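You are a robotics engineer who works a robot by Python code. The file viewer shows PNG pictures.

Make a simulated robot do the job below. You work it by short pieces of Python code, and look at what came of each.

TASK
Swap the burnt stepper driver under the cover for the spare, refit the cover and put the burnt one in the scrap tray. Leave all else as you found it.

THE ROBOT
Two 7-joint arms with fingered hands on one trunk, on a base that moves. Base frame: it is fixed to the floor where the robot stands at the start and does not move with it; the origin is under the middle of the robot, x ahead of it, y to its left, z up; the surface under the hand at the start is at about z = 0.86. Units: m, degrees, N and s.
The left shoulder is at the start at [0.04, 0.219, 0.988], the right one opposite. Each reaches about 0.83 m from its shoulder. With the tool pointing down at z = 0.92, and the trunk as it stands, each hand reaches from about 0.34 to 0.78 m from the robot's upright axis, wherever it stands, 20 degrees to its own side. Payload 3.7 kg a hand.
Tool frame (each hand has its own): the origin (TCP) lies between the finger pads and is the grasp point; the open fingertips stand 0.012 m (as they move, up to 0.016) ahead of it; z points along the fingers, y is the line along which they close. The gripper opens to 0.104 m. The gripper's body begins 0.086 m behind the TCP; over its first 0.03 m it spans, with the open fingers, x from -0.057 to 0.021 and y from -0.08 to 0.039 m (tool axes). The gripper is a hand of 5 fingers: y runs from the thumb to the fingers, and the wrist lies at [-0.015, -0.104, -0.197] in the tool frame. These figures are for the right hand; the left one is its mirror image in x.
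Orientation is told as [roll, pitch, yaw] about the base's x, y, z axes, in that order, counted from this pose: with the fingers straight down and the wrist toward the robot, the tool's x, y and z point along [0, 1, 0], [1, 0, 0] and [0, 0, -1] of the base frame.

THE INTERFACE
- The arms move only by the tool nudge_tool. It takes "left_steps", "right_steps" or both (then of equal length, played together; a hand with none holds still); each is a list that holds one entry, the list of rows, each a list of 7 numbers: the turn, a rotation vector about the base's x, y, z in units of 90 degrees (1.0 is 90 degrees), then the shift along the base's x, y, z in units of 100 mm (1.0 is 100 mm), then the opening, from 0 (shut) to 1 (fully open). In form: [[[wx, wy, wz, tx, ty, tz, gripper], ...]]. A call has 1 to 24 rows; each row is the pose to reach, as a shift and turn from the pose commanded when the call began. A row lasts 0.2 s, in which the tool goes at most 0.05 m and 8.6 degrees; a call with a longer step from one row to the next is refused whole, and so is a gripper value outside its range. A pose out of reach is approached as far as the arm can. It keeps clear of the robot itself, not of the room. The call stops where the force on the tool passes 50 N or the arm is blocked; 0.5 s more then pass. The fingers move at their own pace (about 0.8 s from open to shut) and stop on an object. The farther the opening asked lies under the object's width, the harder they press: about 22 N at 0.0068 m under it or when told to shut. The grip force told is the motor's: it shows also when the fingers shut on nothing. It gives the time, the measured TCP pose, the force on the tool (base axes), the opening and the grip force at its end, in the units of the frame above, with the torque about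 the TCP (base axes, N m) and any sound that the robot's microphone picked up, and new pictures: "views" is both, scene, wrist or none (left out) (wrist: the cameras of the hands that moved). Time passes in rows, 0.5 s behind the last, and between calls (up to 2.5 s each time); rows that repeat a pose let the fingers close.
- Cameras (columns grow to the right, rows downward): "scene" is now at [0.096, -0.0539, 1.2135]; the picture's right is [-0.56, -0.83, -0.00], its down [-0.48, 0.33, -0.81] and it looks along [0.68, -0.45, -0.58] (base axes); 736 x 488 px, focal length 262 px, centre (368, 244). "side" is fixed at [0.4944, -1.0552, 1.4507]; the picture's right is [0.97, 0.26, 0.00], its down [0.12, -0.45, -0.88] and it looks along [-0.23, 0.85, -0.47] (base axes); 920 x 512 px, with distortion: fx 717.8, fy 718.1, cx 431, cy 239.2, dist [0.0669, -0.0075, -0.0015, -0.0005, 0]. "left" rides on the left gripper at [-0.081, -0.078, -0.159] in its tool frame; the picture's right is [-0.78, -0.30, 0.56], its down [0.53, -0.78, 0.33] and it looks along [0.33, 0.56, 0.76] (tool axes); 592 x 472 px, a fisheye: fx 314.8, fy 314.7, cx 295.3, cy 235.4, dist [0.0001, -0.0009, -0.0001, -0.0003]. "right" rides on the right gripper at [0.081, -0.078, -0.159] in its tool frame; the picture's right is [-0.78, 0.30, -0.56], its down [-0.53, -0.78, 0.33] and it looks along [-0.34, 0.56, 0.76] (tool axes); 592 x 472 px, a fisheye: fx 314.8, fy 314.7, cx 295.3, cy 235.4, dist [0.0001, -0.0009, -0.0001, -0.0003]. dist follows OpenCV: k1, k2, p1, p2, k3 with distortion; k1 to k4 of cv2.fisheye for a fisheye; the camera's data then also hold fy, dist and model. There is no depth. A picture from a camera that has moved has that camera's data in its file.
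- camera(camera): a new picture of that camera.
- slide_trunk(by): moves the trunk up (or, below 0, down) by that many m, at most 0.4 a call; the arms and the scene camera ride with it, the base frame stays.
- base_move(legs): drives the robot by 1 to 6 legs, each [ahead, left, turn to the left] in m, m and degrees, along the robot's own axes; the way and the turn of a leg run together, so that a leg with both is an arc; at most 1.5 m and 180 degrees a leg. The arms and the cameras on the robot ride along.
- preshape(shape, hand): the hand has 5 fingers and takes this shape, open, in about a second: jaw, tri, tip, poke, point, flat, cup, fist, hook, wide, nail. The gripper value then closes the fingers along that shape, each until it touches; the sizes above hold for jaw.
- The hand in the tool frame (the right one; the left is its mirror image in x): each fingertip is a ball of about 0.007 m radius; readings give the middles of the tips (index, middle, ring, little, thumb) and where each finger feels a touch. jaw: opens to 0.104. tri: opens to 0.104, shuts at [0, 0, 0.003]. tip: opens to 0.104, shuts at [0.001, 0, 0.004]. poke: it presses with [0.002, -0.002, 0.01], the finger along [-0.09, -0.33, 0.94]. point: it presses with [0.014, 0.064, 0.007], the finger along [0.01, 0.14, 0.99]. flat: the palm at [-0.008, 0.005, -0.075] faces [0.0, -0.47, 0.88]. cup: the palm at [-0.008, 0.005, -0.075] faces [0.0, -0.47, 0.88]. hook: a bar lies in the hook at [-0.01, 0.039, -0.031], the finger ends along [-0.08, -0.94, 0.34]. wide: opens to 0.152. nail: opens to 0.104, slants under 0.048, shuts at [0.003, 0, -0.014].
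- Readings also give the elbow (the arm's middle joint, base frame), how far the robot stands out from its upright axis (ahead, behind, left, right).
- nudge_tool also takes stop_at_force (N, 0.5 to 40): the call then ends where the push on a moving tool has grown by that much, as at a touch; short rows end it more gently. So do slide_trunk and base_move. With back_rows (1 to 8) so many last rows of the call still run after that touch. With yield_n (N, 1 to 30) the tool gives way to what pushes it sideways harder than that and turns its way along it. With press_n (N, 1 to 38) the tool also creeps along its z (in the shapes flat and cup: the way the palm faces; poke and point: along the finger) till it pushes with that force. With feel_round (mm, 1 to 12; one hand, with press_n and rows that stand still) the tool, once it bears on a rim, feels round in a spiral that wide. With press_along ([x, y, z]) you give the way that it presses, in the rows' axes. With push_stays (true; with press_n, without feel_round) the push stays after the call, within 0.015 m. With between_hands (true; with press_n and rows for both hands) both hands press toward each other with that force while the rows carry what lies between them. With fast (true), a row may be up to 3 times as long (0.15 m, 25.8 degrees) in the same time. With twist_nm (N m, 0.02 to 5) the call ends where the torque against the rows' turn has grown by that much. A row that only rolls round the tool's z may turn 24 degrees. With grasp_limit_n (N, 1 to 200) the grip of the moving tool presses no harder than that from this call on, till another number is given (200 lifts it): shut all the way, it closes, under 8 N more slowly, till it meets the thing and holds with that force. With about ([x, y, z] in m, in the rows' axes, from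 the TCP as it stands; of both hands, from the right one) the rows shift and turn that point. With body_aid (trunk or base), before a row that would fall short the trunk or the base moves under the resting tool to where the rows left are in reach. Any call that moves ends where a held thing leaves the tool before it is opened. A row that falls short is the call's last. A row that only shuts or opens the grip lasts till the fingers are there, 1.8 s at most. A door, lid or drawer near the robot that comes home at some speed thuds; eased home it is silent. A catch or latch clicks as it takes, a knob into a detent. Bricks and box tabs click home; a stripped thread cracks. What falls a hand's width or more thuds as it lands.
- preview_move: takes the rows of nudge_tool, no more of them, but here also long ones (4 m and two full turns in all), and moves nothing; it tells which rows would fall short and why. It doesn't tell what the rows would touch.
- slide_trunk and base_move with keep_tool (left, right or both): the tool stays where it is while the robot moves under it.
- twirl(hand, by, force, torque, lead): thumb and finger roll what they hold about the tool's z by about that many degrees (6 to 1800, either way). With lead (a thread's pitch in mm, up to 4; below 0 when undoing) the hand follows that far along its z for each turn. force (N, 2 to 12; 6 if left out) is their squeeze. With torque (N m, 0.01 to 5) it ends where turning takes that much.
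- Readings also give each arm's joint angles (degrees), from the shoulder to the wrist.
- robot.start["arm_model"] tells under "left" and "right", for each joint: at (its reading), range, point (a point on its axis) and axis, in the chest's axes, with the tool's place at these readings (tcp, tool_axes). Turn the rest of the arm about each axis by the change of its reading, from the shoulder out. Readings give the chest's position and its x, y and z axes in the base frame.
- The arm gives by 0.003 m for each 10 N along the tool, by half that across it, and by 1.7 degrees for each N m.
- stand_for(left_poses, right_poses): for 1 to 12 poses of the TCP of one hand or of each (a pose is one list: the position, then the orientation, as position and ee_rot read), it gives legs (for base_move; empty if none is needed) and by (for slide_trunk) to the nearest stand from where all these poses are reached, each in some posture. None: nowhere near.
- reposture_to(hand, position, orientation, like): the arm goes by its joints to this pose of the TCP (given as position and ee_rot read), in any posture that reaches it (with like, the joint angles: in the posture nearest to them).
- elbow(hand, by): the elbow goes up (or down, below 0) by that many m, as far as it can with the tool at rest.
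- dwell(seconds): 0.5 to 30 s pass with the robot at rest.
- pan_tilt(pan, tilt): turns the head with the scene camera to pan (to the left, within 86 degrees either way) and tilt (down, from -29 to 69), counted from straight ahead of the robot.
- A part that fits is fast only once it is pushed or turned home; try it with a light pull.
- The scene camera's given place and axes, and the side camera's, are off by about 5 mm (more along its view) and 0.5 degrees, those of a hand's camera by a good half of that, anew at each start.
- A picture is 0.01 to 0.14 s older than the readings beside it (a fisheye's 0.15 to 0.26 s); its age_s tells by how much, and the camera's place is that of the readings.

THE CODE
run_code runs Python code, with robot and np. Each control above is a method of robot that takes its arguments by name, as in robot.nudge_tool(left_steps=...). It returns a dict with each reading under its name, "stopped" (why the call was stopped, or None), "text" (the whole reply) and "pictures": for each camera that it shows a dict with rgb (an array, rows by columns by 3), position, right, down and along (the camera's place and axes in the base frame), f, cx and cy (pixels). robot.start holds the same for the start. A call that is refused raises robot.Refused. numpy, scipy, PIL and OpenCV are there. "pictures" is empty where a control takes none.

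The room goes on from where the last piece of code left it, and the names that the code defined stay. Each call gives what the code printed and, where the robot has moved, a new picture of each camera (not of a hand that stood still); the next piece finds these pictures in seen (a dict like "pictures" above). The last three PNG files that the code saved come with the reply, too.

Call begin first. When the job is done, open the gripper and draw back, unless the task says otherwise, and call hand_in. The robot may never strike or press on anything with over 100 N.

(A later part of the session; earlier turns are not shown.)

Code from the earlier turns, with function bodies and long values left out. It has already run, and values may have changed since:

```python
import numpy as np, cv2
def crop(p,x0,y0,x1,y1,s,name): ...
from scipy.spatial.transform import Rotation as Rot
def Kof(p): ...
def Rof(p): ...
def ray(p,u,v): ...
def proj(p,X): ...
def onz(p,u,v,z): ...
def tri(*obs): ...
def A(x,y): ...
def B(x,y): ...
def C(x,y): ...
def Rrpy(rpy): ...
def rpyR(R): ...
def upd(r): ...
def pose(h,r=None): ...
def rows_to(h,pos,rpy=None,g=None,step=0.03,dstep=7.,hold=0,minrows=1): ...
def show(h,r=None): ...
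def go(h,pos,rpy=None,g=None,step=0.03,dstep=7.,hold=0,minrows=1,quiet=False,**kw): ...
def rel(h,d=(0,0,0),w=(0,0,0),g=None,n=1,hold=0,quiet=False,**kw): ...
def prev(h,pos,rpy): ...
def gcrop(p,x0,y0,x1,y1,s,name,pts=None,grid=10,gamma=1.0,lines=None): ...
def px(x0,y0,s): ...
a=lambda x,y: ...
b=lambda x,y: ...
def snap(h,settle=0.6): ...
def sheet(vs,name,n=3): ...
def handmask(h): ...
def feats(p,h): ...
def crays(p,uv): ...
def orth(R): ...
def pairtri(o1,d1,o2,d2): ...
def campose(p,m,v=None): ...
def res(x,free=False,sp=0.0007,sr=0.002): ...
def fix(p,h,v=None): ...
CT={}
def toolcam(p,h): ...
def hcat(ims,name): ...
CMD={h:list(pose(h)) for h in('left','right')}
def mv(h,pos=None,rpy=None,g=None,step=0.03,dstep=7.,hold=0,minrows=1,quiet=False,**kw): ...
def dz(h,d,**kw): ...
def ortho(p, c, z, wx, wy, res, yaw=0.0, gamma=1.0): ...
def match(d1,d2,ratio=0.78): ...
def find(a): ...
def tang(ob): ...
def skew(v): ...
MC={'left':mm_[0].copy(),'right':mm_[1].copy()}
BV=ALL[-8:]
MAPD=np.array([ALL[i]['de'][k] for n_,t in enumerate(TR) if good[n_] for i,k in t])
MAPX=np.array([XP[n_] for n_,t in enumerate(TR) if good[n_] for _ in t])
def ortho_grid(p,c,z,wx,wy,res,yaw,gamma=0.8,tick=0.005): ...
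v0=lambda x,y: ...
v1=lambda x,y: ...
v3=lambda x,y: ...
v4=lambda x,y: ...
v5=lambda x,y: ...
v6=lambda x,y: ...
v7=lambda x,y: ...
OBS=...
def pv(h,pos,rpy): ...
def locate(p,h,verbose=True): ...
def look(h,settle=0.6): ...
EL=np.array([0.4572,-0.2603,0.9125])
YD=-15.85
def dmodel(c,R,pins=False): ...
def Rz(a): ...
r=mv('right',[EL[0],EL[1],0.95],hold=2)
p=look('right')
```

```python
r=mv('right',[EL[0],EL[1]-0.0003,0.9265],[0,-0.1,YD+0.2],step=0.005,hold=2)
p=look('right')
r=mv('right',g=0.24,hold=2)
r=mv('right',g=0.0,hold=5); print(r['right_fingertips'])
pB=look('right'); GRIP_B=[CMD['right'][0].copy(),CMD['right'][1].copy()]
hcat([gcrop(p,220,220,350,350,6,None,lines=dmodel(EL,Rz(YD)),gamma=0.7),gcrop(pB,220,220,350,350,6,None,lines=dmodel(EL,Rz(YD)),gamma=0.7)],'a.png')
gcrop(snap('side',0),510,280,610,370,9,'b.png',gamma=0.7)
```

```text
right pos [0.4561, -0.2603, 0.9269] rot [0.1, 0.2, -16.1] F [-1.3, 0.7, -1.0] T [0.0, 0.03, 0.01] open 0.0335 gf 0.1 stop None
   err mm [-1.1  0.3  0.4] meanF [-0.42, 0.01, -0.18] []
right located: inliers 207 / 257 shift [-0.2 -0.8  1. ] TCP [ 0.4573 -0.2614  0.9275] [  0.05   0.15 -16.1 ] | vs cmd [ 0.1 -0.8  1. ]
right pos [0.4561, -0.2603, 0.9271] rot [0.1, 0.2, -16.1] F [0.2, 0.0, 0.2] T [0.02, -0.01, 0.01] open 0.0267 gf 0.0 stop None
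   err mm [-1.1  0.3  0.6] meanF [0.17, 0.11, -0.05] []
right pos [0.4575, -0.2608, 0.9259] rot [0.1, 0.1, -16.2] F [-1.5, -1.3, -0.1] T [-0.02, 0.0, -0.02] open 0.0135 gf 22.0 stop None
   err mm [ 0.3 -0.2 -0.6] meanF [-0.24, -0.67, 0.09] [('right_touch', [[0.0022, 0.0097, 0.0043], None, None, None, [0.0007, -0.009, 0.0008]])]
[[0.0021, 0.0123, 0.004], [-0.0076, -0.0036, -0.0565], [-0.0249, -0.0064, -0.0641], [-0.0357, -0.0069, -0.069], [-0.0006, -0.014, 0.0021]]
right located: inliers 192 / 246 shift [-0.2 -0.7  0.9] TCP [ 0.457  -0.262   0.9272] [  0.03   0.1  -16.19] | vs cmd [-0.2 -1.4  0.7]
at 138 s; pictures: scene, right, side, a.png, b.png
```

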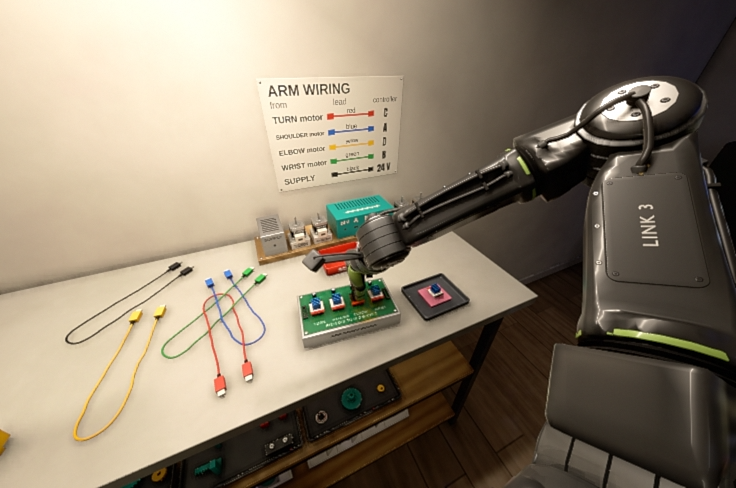

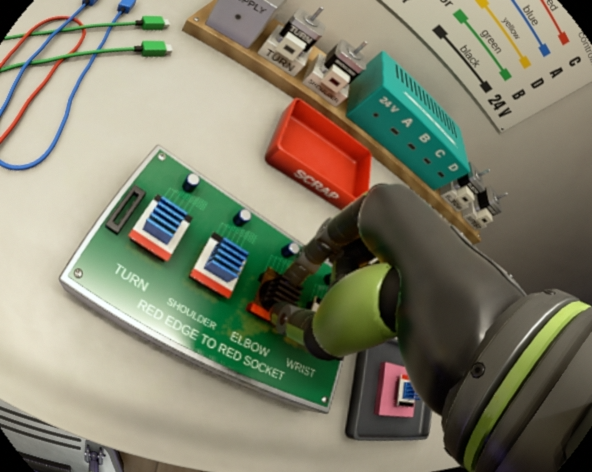

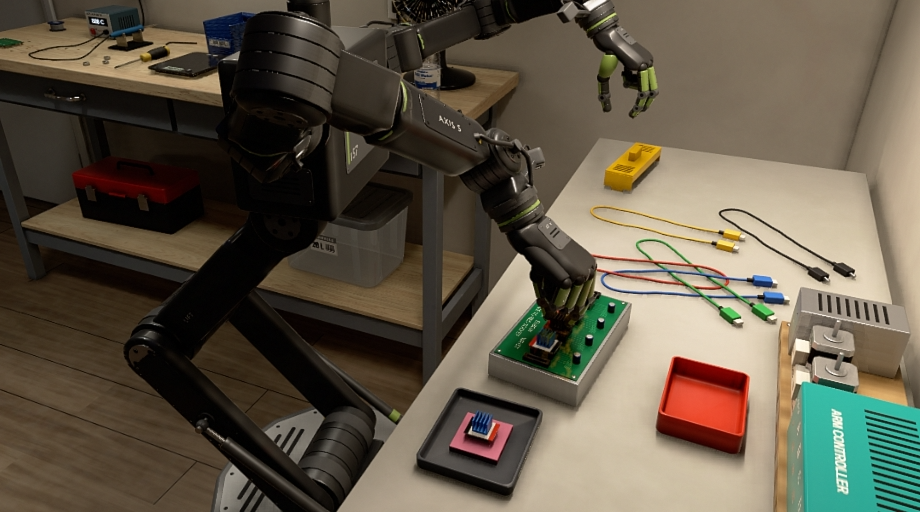

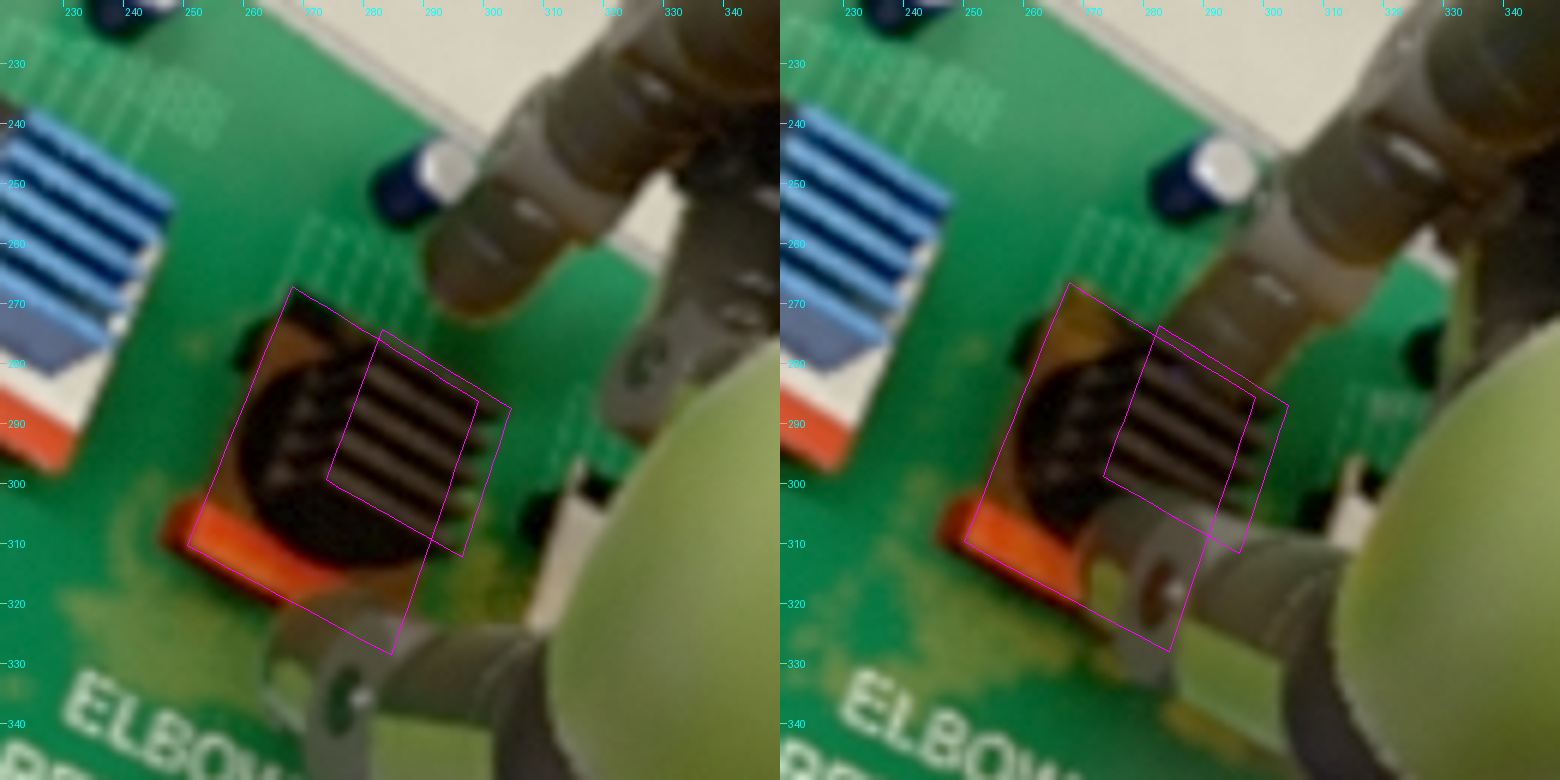

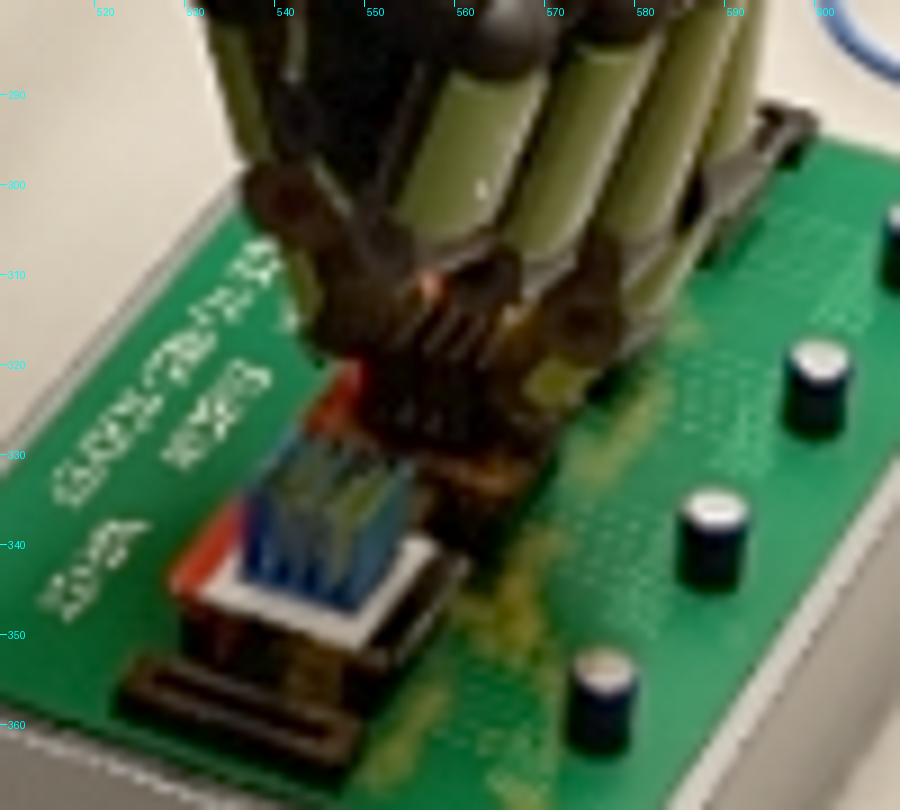

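```python
for k in range(8):
    r=dz('right',0.0015,hold=2,quiet=True); print(CMD['right'][0][2].round(4),r['right_position'],r['right_mean force'],r['right_opening'],r.get('right_touch'),r['stopped'],[(k_,v) for k_,v in r.items() if 'sound' in k_])
    if r['stopped'] or abs(r['right_contact_force'][2])>20: break
p=look('right')
gcrop(p,220,220,350,350,6,'a.png',lines=dmodel(EL,Rz(YD)),gamma=0.7)
gcrop(snap('side',0),510,280,610,370,9,'b.png',gamma=0.7)
```

```text
0.928 [0.4576, -0.261, 0.9263] [-0.17, -1.47, -3.07] 0.0133 [[0.0018, 0.009, 0.0032], None, None, None, [0.0014, -0.0093, 0.0015]] None []
0.9295 [0.4576, -0.2607, 0.9297] [-0.19, -1.1, -1.64] 0.0128 [[0.0022, 0.0091, 0.0041], None, None, None, [0.0008, -0.009, 0.0018]] None []
0.931 [0.4578, -0.2605, 0.9295] [0.45, -1.32, 0.42] 0.0128 [[0.0018, 0.0097, 0.0037], None, None, None, [0.001, -0.0095, 0.0028]] None []
0.9325 [0.4574, -0.2605, 0.9332] [0.7, -0.78, -0.27] 0.0128 [[0.0023, 0.0094, 0.0044], None, None, None, [0.0009, -0.0093, 0.0016]] None []
0.934 [0.4579, -0.2592, 0.9339] [0.23, -0.5, -0.03] 0.0128 [[0.002, 0.0092, 0.0048], None, None, None, [0.0008, -0.0092, 0.0012]] None []
0.9355 [0.4577, -0.26, 0.9365] [-0.19, -0.4, -0.04] 0.0128 [[0.002, 0.009, 0.0029], None, None, None, [0.0025, -0.0085, 0.002]] None []
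0.937 [0.4574, -0.2597, 0.9373] [-0.2, -0.63, 0.03] 0.0128 [[0.0024, 0.0096, 0.0043], None, None, None, [0.0018, -0.0088, 0.0018]] None []
0.9385 [0.457, -0.2595, 0.9384] [-0.1, -0.06, -0.19] 0.0128 [[0.0026, 0.0087, 0.0035], None, None, None, [0.0014, -0.0091, 0.0015]] None []
right located: inliers 213 / 269 shift [-0.6 -1.2  0.9] TCP [ 0.4573 -0.2604  0.9393] [  0.05   0.16 -16.11] | vs cmd [0.1 0.2 0.8]
at 146 s; pictures: scene, right, side, a.png, b.png
```

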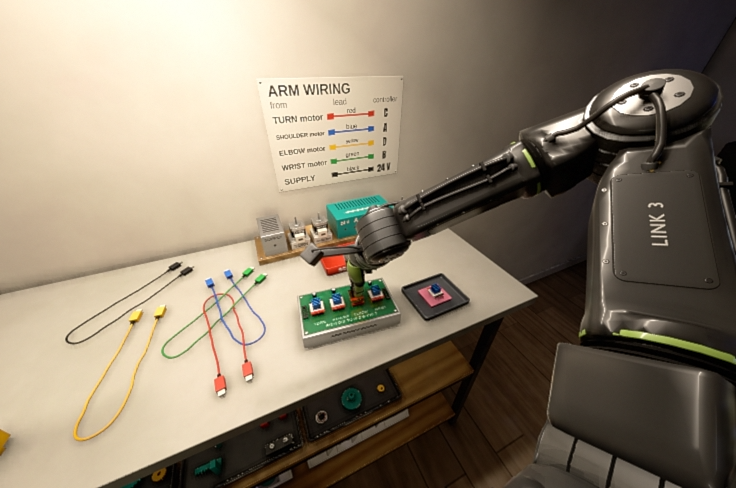

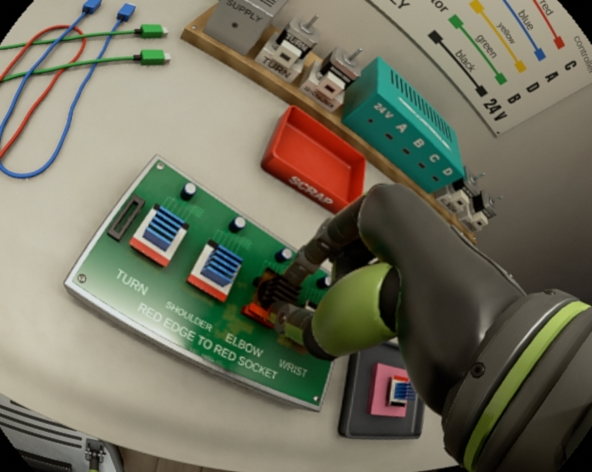

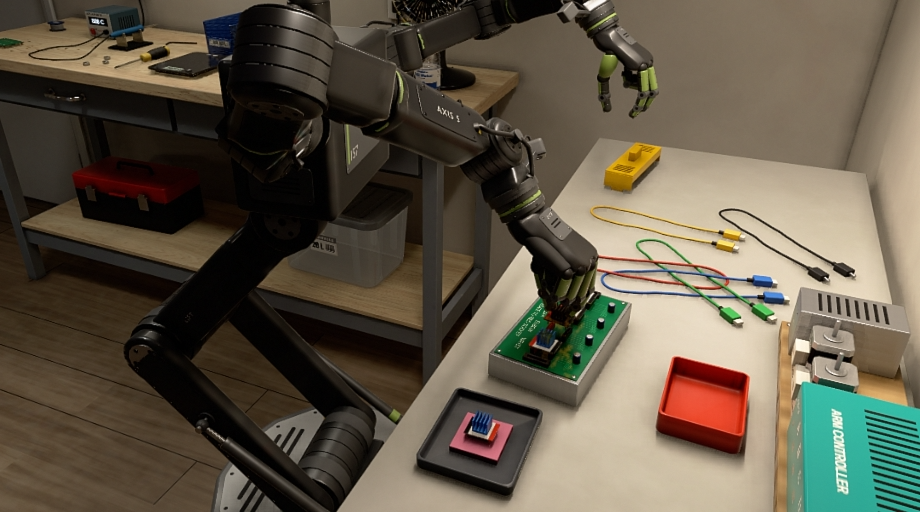

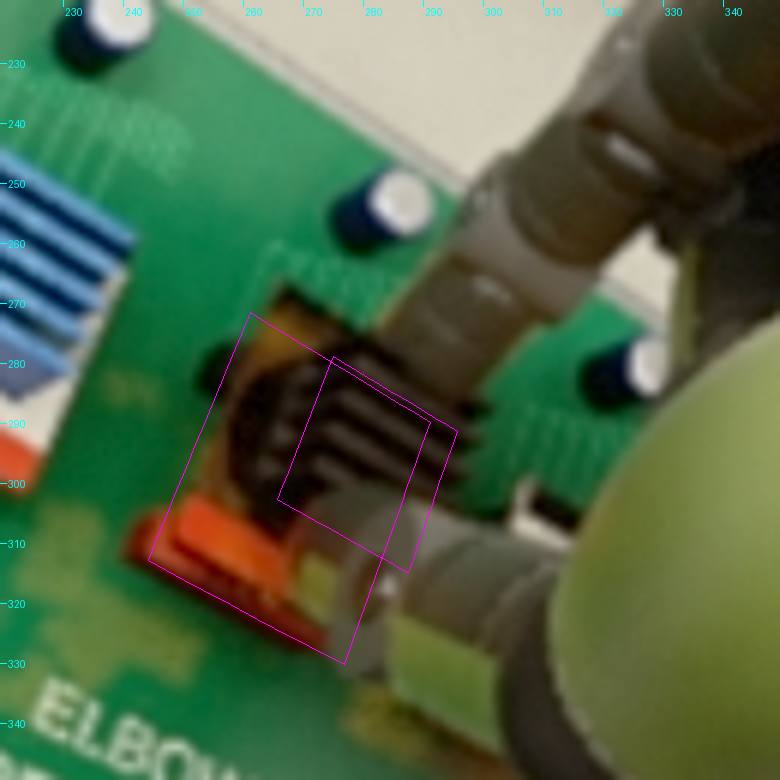

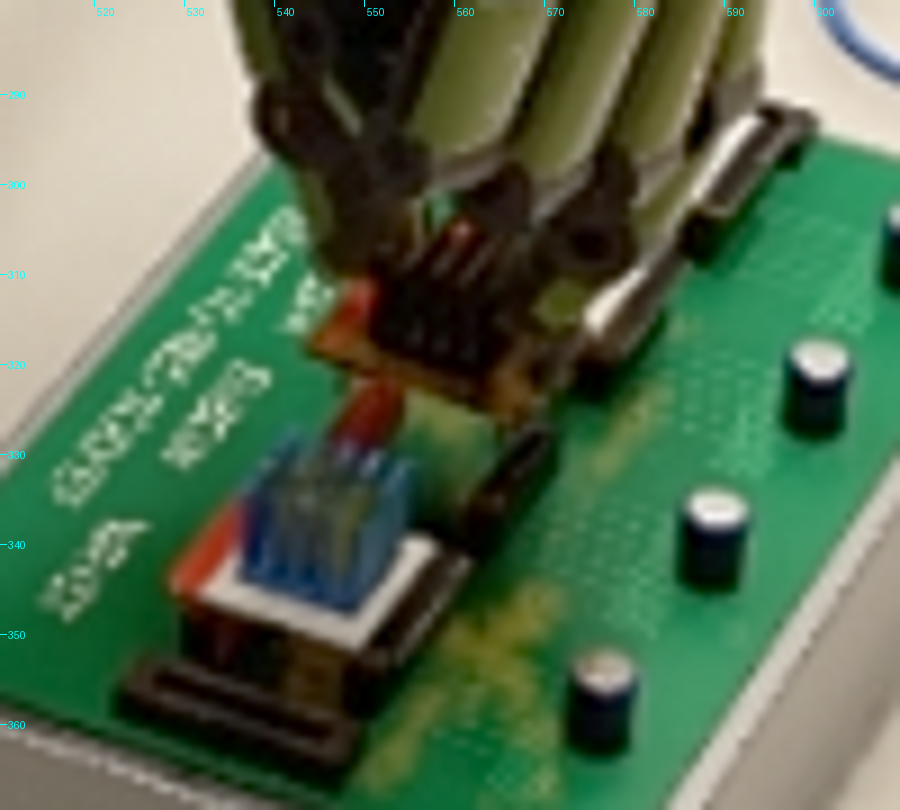

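```python
r=dz('right',0.05,step=0.01,hold=1)
hcat([ortho_grid(BV[4],(0.63,-0.325),0.888,0.16,0.18,0.00025,0,tick=0.02),ortho_grid(BV[0],(0.63,-0.325),0.888,0.16,0.18,0.00025,0,tick=0.02)],'a.png')
gcrop(snap('side',0),510,240,610,370,8,'b.png',gamma=0.7)
```

```text
right pos [0.457, -0.2576, 0.9884] rot [0.1, 0.2, -16.1] F [0.5, 0.7, 0.2] T [0.01, 0.02, 0.06] open 0.0128 gf 22.2 stop None
   err mm [-0.2  3.  -0.1] meanF None [('right_touch', [[0.0017, 0.0089, 0.004], None, None, None, [0.0024, -0.0094, 0.002]])]
at 147 s; pictures: scene, right, side, a.png, b.png
```

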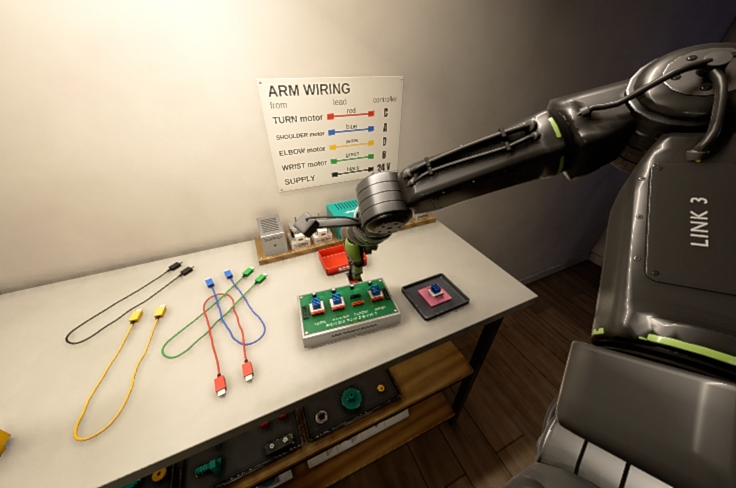

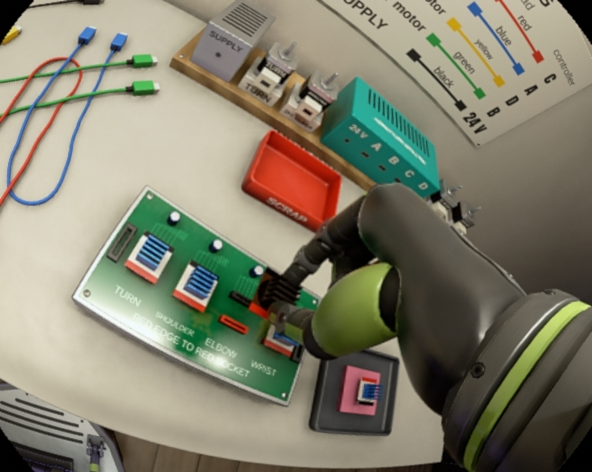

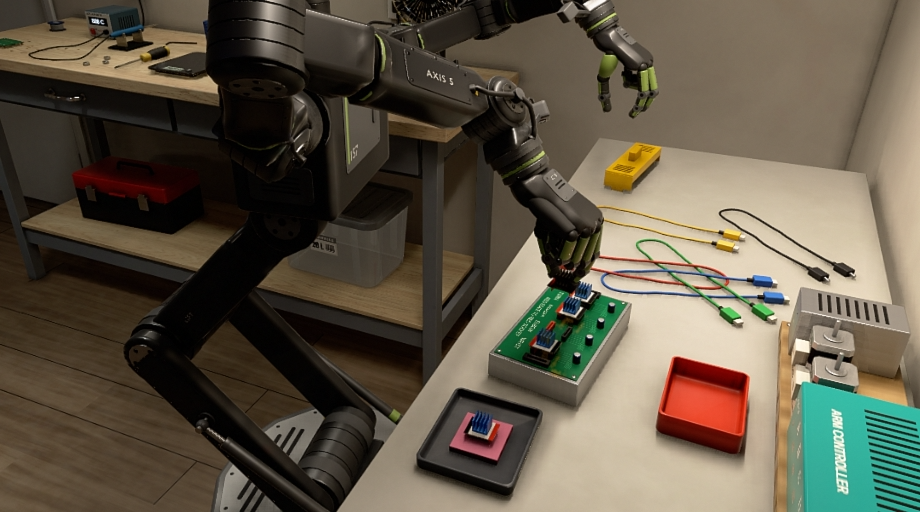

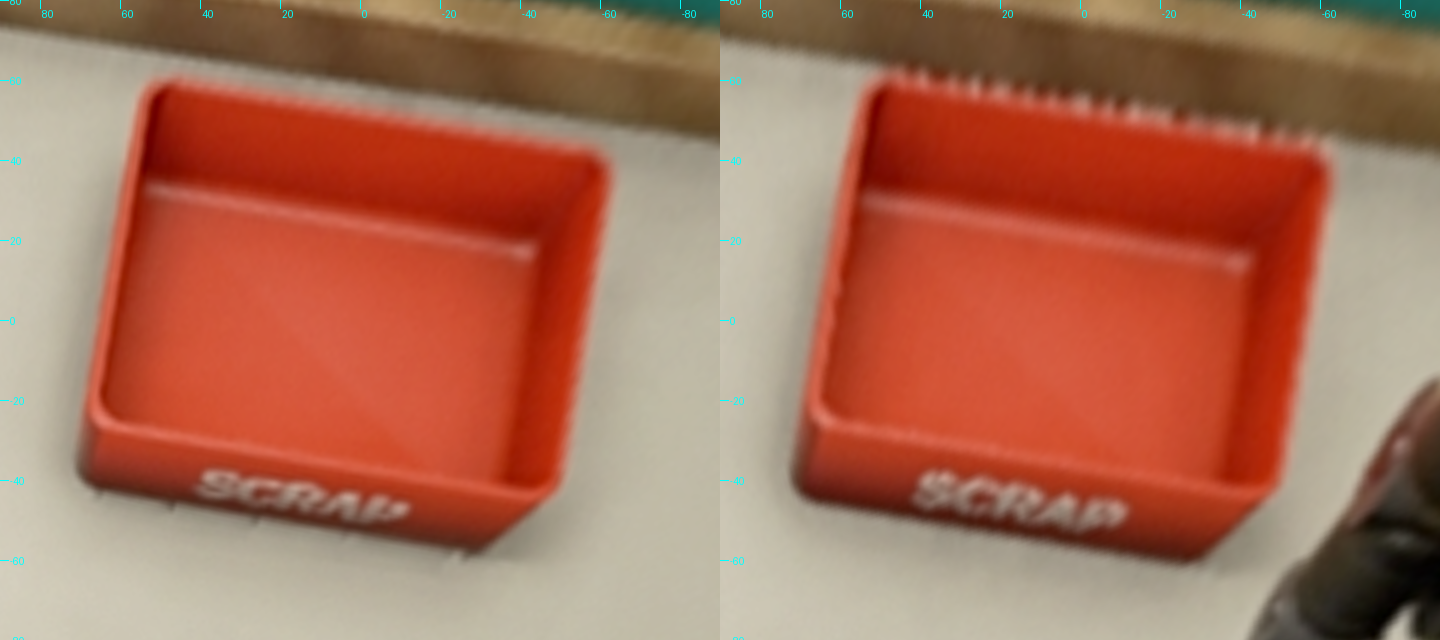

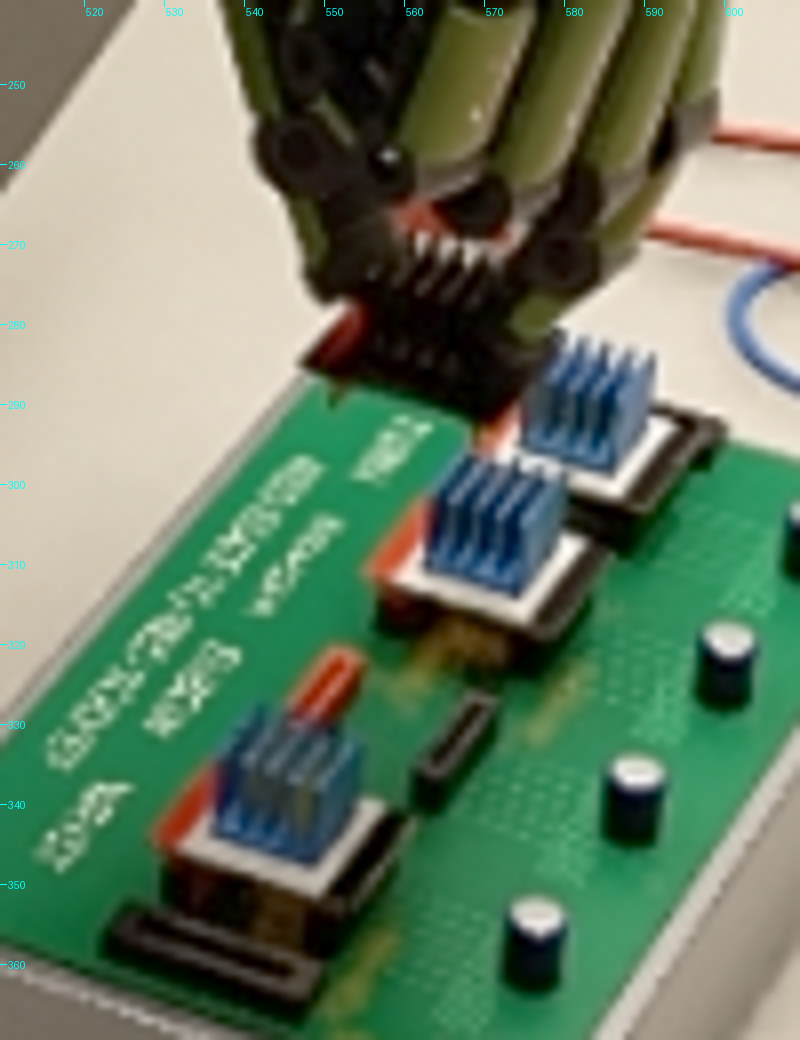

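```python
SCRAP=np.array([0.639,-0.3225])
mv('right',[0.545,-0.45,0.98],step=0.025)
mv('right',[0.545,-0.45,0.90],step=0.015,hold=1)
for k in range(18):
    r=dz('right',-0.001,hold=2,quiet=True); f=r['right_mean force']; print(CMD['right'][0][2].round(4),r['right_position'],f)
    if f[2]>0.9: break
p=look('right')
gcrop(p,220,220,350,350,6,'a.png',gamma=0.7)
```

```text
right pos [0.5454, -0.4496, 0.9796] rot [0.1, 0.0, -16.0] F [0.2, 0.8, -0.6] T [0.0, 0.0, 0.01] open 0.0128 gf 22.3 stop None
   err mm [ 0.4  0.4 -0.4] meanF None [('right_touch', [[0.0017, 0.0088, 0.0038], None, None, None, [0.0012, -0.0091, 0.0024]])]
right pos [0.547, -0.4496, 0.8985] rot [0.1, -0.1, -16.0] F [0.3, -0.7, -0.3] T [-0.02, -0.04, -0.02] open 0.0128 gf 21.6 stop None
   err mm [ 2.   0.4 -1.5] meanF None [('right_touch', [[0.0016, 0.0088, 0.0036], None, None, None, [0.001, -0.0092, 0.0026]])]
0.899 [0.5454, -0.4495, 0.8977] [-0.11, 0.26, -0.64]
0.898 [0.5456, -0.4493, 0.8972] [-0.17, 0.26, -0.12]
0.897 [0.5465, -0.4499, 0.8964] [-0.01, -0.05, 0.35]
0.896 [0.5458, -0.4489, 0.8952] [0.21, -0.02, -0.13]
0.895 [0.5462, -0.45, 0.895] [-0.32, 0.15, 0.05]
0.894 [0.5447, -0.4504, 0.8931] [0.14, -0.23, 0.03]
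0.893 [0.545, -0.4505, 0.8923] [0.11, 0.08, -0.16]
0.892 [0.5452, -0.45, 0.8915] [0.21, -0.06, -0.25]
0.891 [0.5439, -0.4501, 0.8911] [0.18, 0.01, -0.58]
0.89 [0.5457, -0.4491, 0.8889] [-0.04, -0.05, -0.08]
0.889 [0.5459, -0.449, 0.8885] [0.31, -0.36, -0.28]
0.888 [0.5457, -0.45, 0.8877] [0.03, 0.04, 0.3]
0.887 [0.5455, -0.4517, 0.8869] [-0.24, 0.14, -0.26]
0.886 [0.5456, -0.4516, 0.8864] [-0.06, -0.11, 0.07]
0.885 [0.5468, -0.4501, 0.8862] [0.44, -0.51, 1.72]
right located: inliers 72 / 100 shift [-1.6  1.   0.4] TCP [ 0.5444 -0.4484  0.8868] [  0.01  -0.28 -16.07] | vs cmd [-0.6  1.6  1.8]
at 162 s; pictures: scene, right, side, a.png
```

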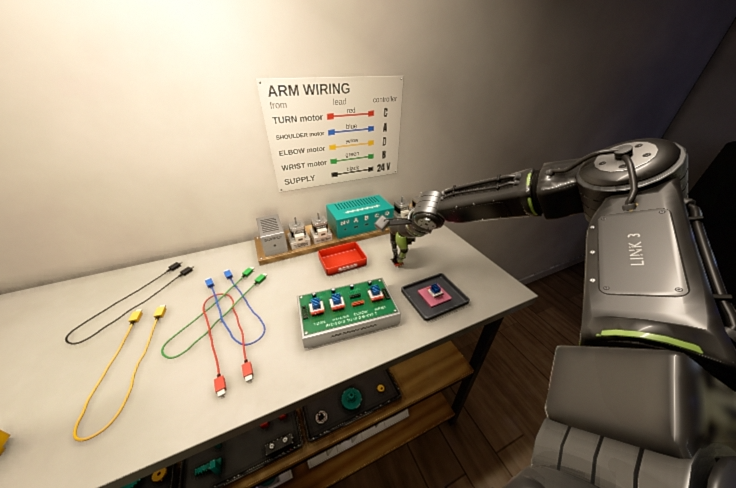

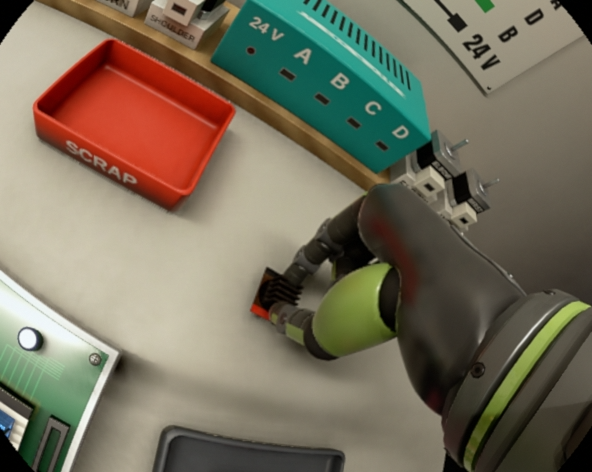

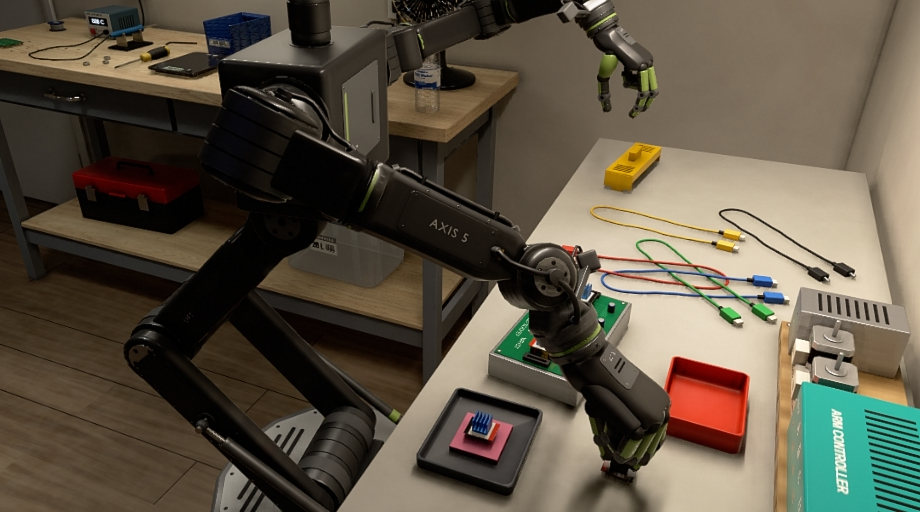

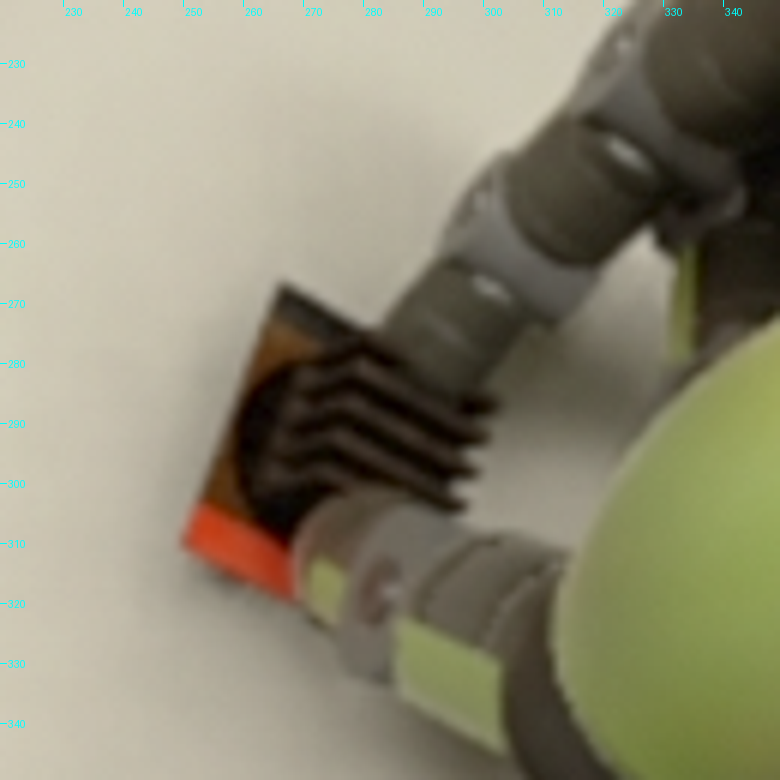

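```python
BURNT=[CMD['right'][0].copy(),CMD['right'][1].copy()]
mv('right',g=0.2,hold=3); mv('right',g=0.33,hold=2)
pBu=look('right')
dz('right',0.075,step=0.012)
mv('right',[0.49,-0.34,0.97],[0,0,-16])
mv('right',[0.475,-0.335,0.945],[0,0,-30],hold=1); pS1=look('right')
mv('right',[0.475,-0.30,0.955],[0,0,20],hold=1); pS2=look('right')
hcat([gcrop(pBu,220,220,350,350,5,None,gamma=0.7)],'a.png')
hcat([ortho_grid(q,EL,0.904,0.06,0.06,0.00008,YD,gamma=0.6) for q in (pS1,pS2)],'b.png')
```

```text
right pos [0.5446, -0.45, 0.885] rot [0.0, -0.1, -16.0] F [0.5, -0.1, -1.0] T [-0.04, 0.0, 0.0] open 0.0223 gf 0.1 stop None
   err mm [-0.4  0.   0. ] meanF [0.19, -0.27, 0.72] []
right pos [0.5446, -0.45, 0.8849] rot [0.0, -0.1, -16.0] F [-0.6, -0.1, -0.5] T [0.01, 0.0, 0.01] open 0.0322 gf 0.1 stop None
   err mm [-0.4  0.  -0.1] meanF [-0.08, -0.35, 0.02] []
right located: inliers 78 / 103 shift [-1.2  0.9  0.9] TCP [ 0.5441 -0.4484  0.8861] [ -0.07  -0.13 -16.09] | vs cmd [-0.9  1.6  1.1]
right pos [0.5437, -0.4491, 0.9591] rot [0.0, -0.1, -16.0] F [0.3, 0.5, -0.6] T [0.05, 0.02, 0.01] open 0.0322 gf 0.1 stop None
   err mm [-1.3  0.9 -0.9] meanF None []
right pos [0.4893, -0.3406, 0.97] rot [0.1, 0.2, -16.2] F [0.2, -0.8, -0.3] T [0.02, 0.01, -0.01] open 0.0322 gf 0.0 stop None
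   err mm [-0.7 -0.6  0. ] meanF None []
right pos [0.4754, -0.3333, 0.9461] rot [0.1, 0.2, -30.2] F [0.3, 0.1, -0.5] T [-0.02, -0.02, 0.02] open 0.0322 gf 0.0 stop None
   err mm [0.4 1.7 1.1] meanF None []
right located: inliers 182 / 242 shift [-1.3 -0.7  0.7] TCP [ 0.4746 -0.3348  0.9461] [  0.07   0.26 -30.  ] | vs cmd [-0.4  0.2  1.1]
right pos [0.4755, -0.2995, 0.9549] rot [0.2, 0.2, 19.8] F [0.2, 0.4, 0.3] T [0.03, 0.0, -0.01] open 0.0322 gf 0.0 stop None
   err mm [ 0.5  0.5 -0.1] meanF None []
right located: inliers 328 / 384 shift [-0.1 -0.3  0.6] TCP [ 0.4752 -0.2999  0.9558] [ 0.24  0.21 19.65] | vs cmd [0.2 0.1 0.8]
at 173 s; pictures: scene, right, side, a.png, b.png
```

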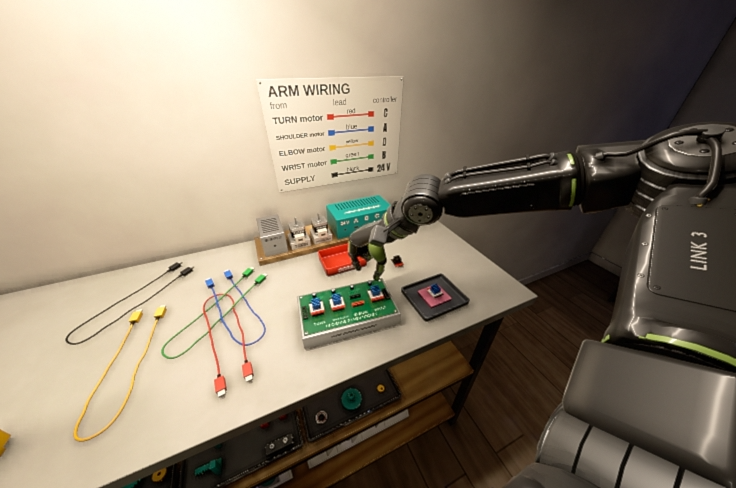

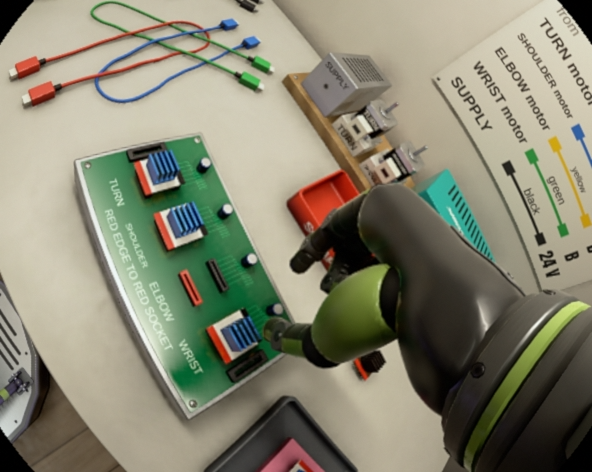

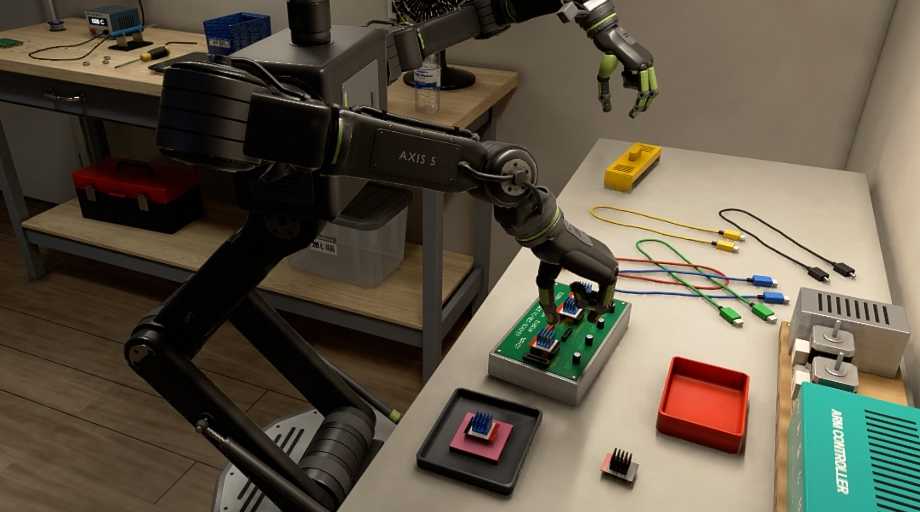

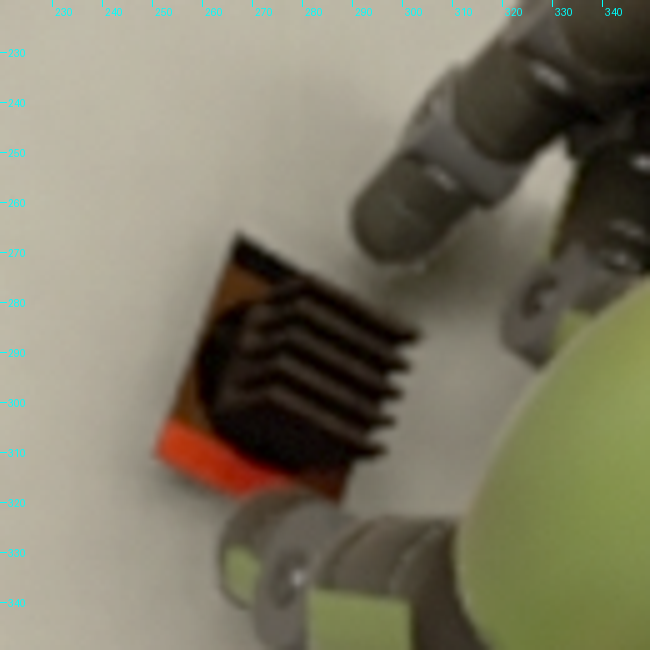

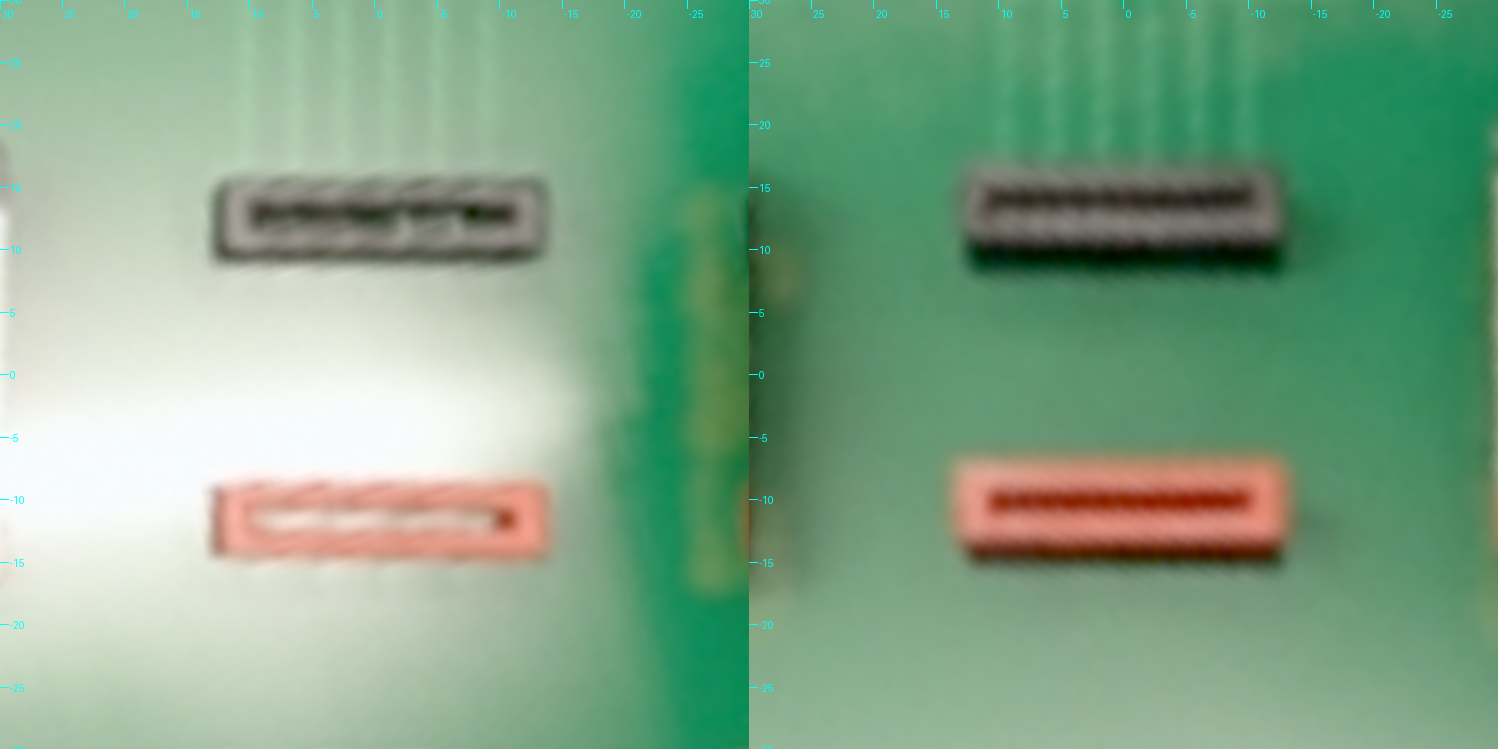

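```python
SP=np.array([0.3938,-0.4415,0.8848]); YS=172.0
mv('right',[0.43,-0.42,0.98],[0,0,80])
pv('right',[SP[0],SP[1],0.96],[0,0,YS])
r=mv('right',[SP[0],SP[1],0.96],[0,0,YS],dstep=5,hold=2); print(r['right_joint angles'],r['right_elbow'])
r=mv('right',[SP[0],SP[1],0.925],step=0.01,hold=2); print(r['right_joint angles'],r['right_elbow'])
p=look('right')
gcrop(p,200,220,350,370,7,'a.png',lines=dmodel(SP,Rz(YS)),gamma=0.7)
```

```text
right pos [0.4308, -0.4218, 0.9794] rot [0.2, -0.5, 80.0] F [0.3, -0.9, -0.3] T [0.01, 0.01, 0.02] open 0.0322 gf 0.1 stop None
   err mm [ 0.8 -1.8 -0.6] meanF None []
[np.float64(0.3938), np.float64(-0.4415), 0.96] [0, 0, 172.0] every row is in reach
right pos [0.3952, -0.4414, 0.9608] rot [-0.1, 0.1, 171.7] F [-0.3, 0.2, 0.3] T [0.02, -0.01, -0.01] open 0.0322 gf 0.2 stop None
   err mm [1.4 0.1 0.8] meanF [-0.03, 0.16, -0.16] []
[-52.9, 128.1, 35.2, 74.2, 128.6, -110.2, -163.7] [0.2146, -0.462, 1.2284]
right pos [0.3948, -0.441, 0.9257] rot [-0.1, 0.1, 171.7] F [-0.3, 0.7, 0.7] T [0.0, 0.03, -0.04] open 0.0322 gf 0.1 stop None
   err mm [1.  0.5 0.7] meanF [0.08, 0.04, -0.03] []
[-56.8, 127.6, 35.0, 75.0, 127.7, -105.7, -163.9] [0.2171, -0.4623, 1.213]
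right located: inliers 0 / 0 shift [0. 0. 0.] TCP [ 0.3929 -0.4427  0.9238] [ -0.15   0.16 171.72] | vs cmd [-0.9 -1.2 -1.2]
at 182 s; pictures: scene, right, side, a.png
```

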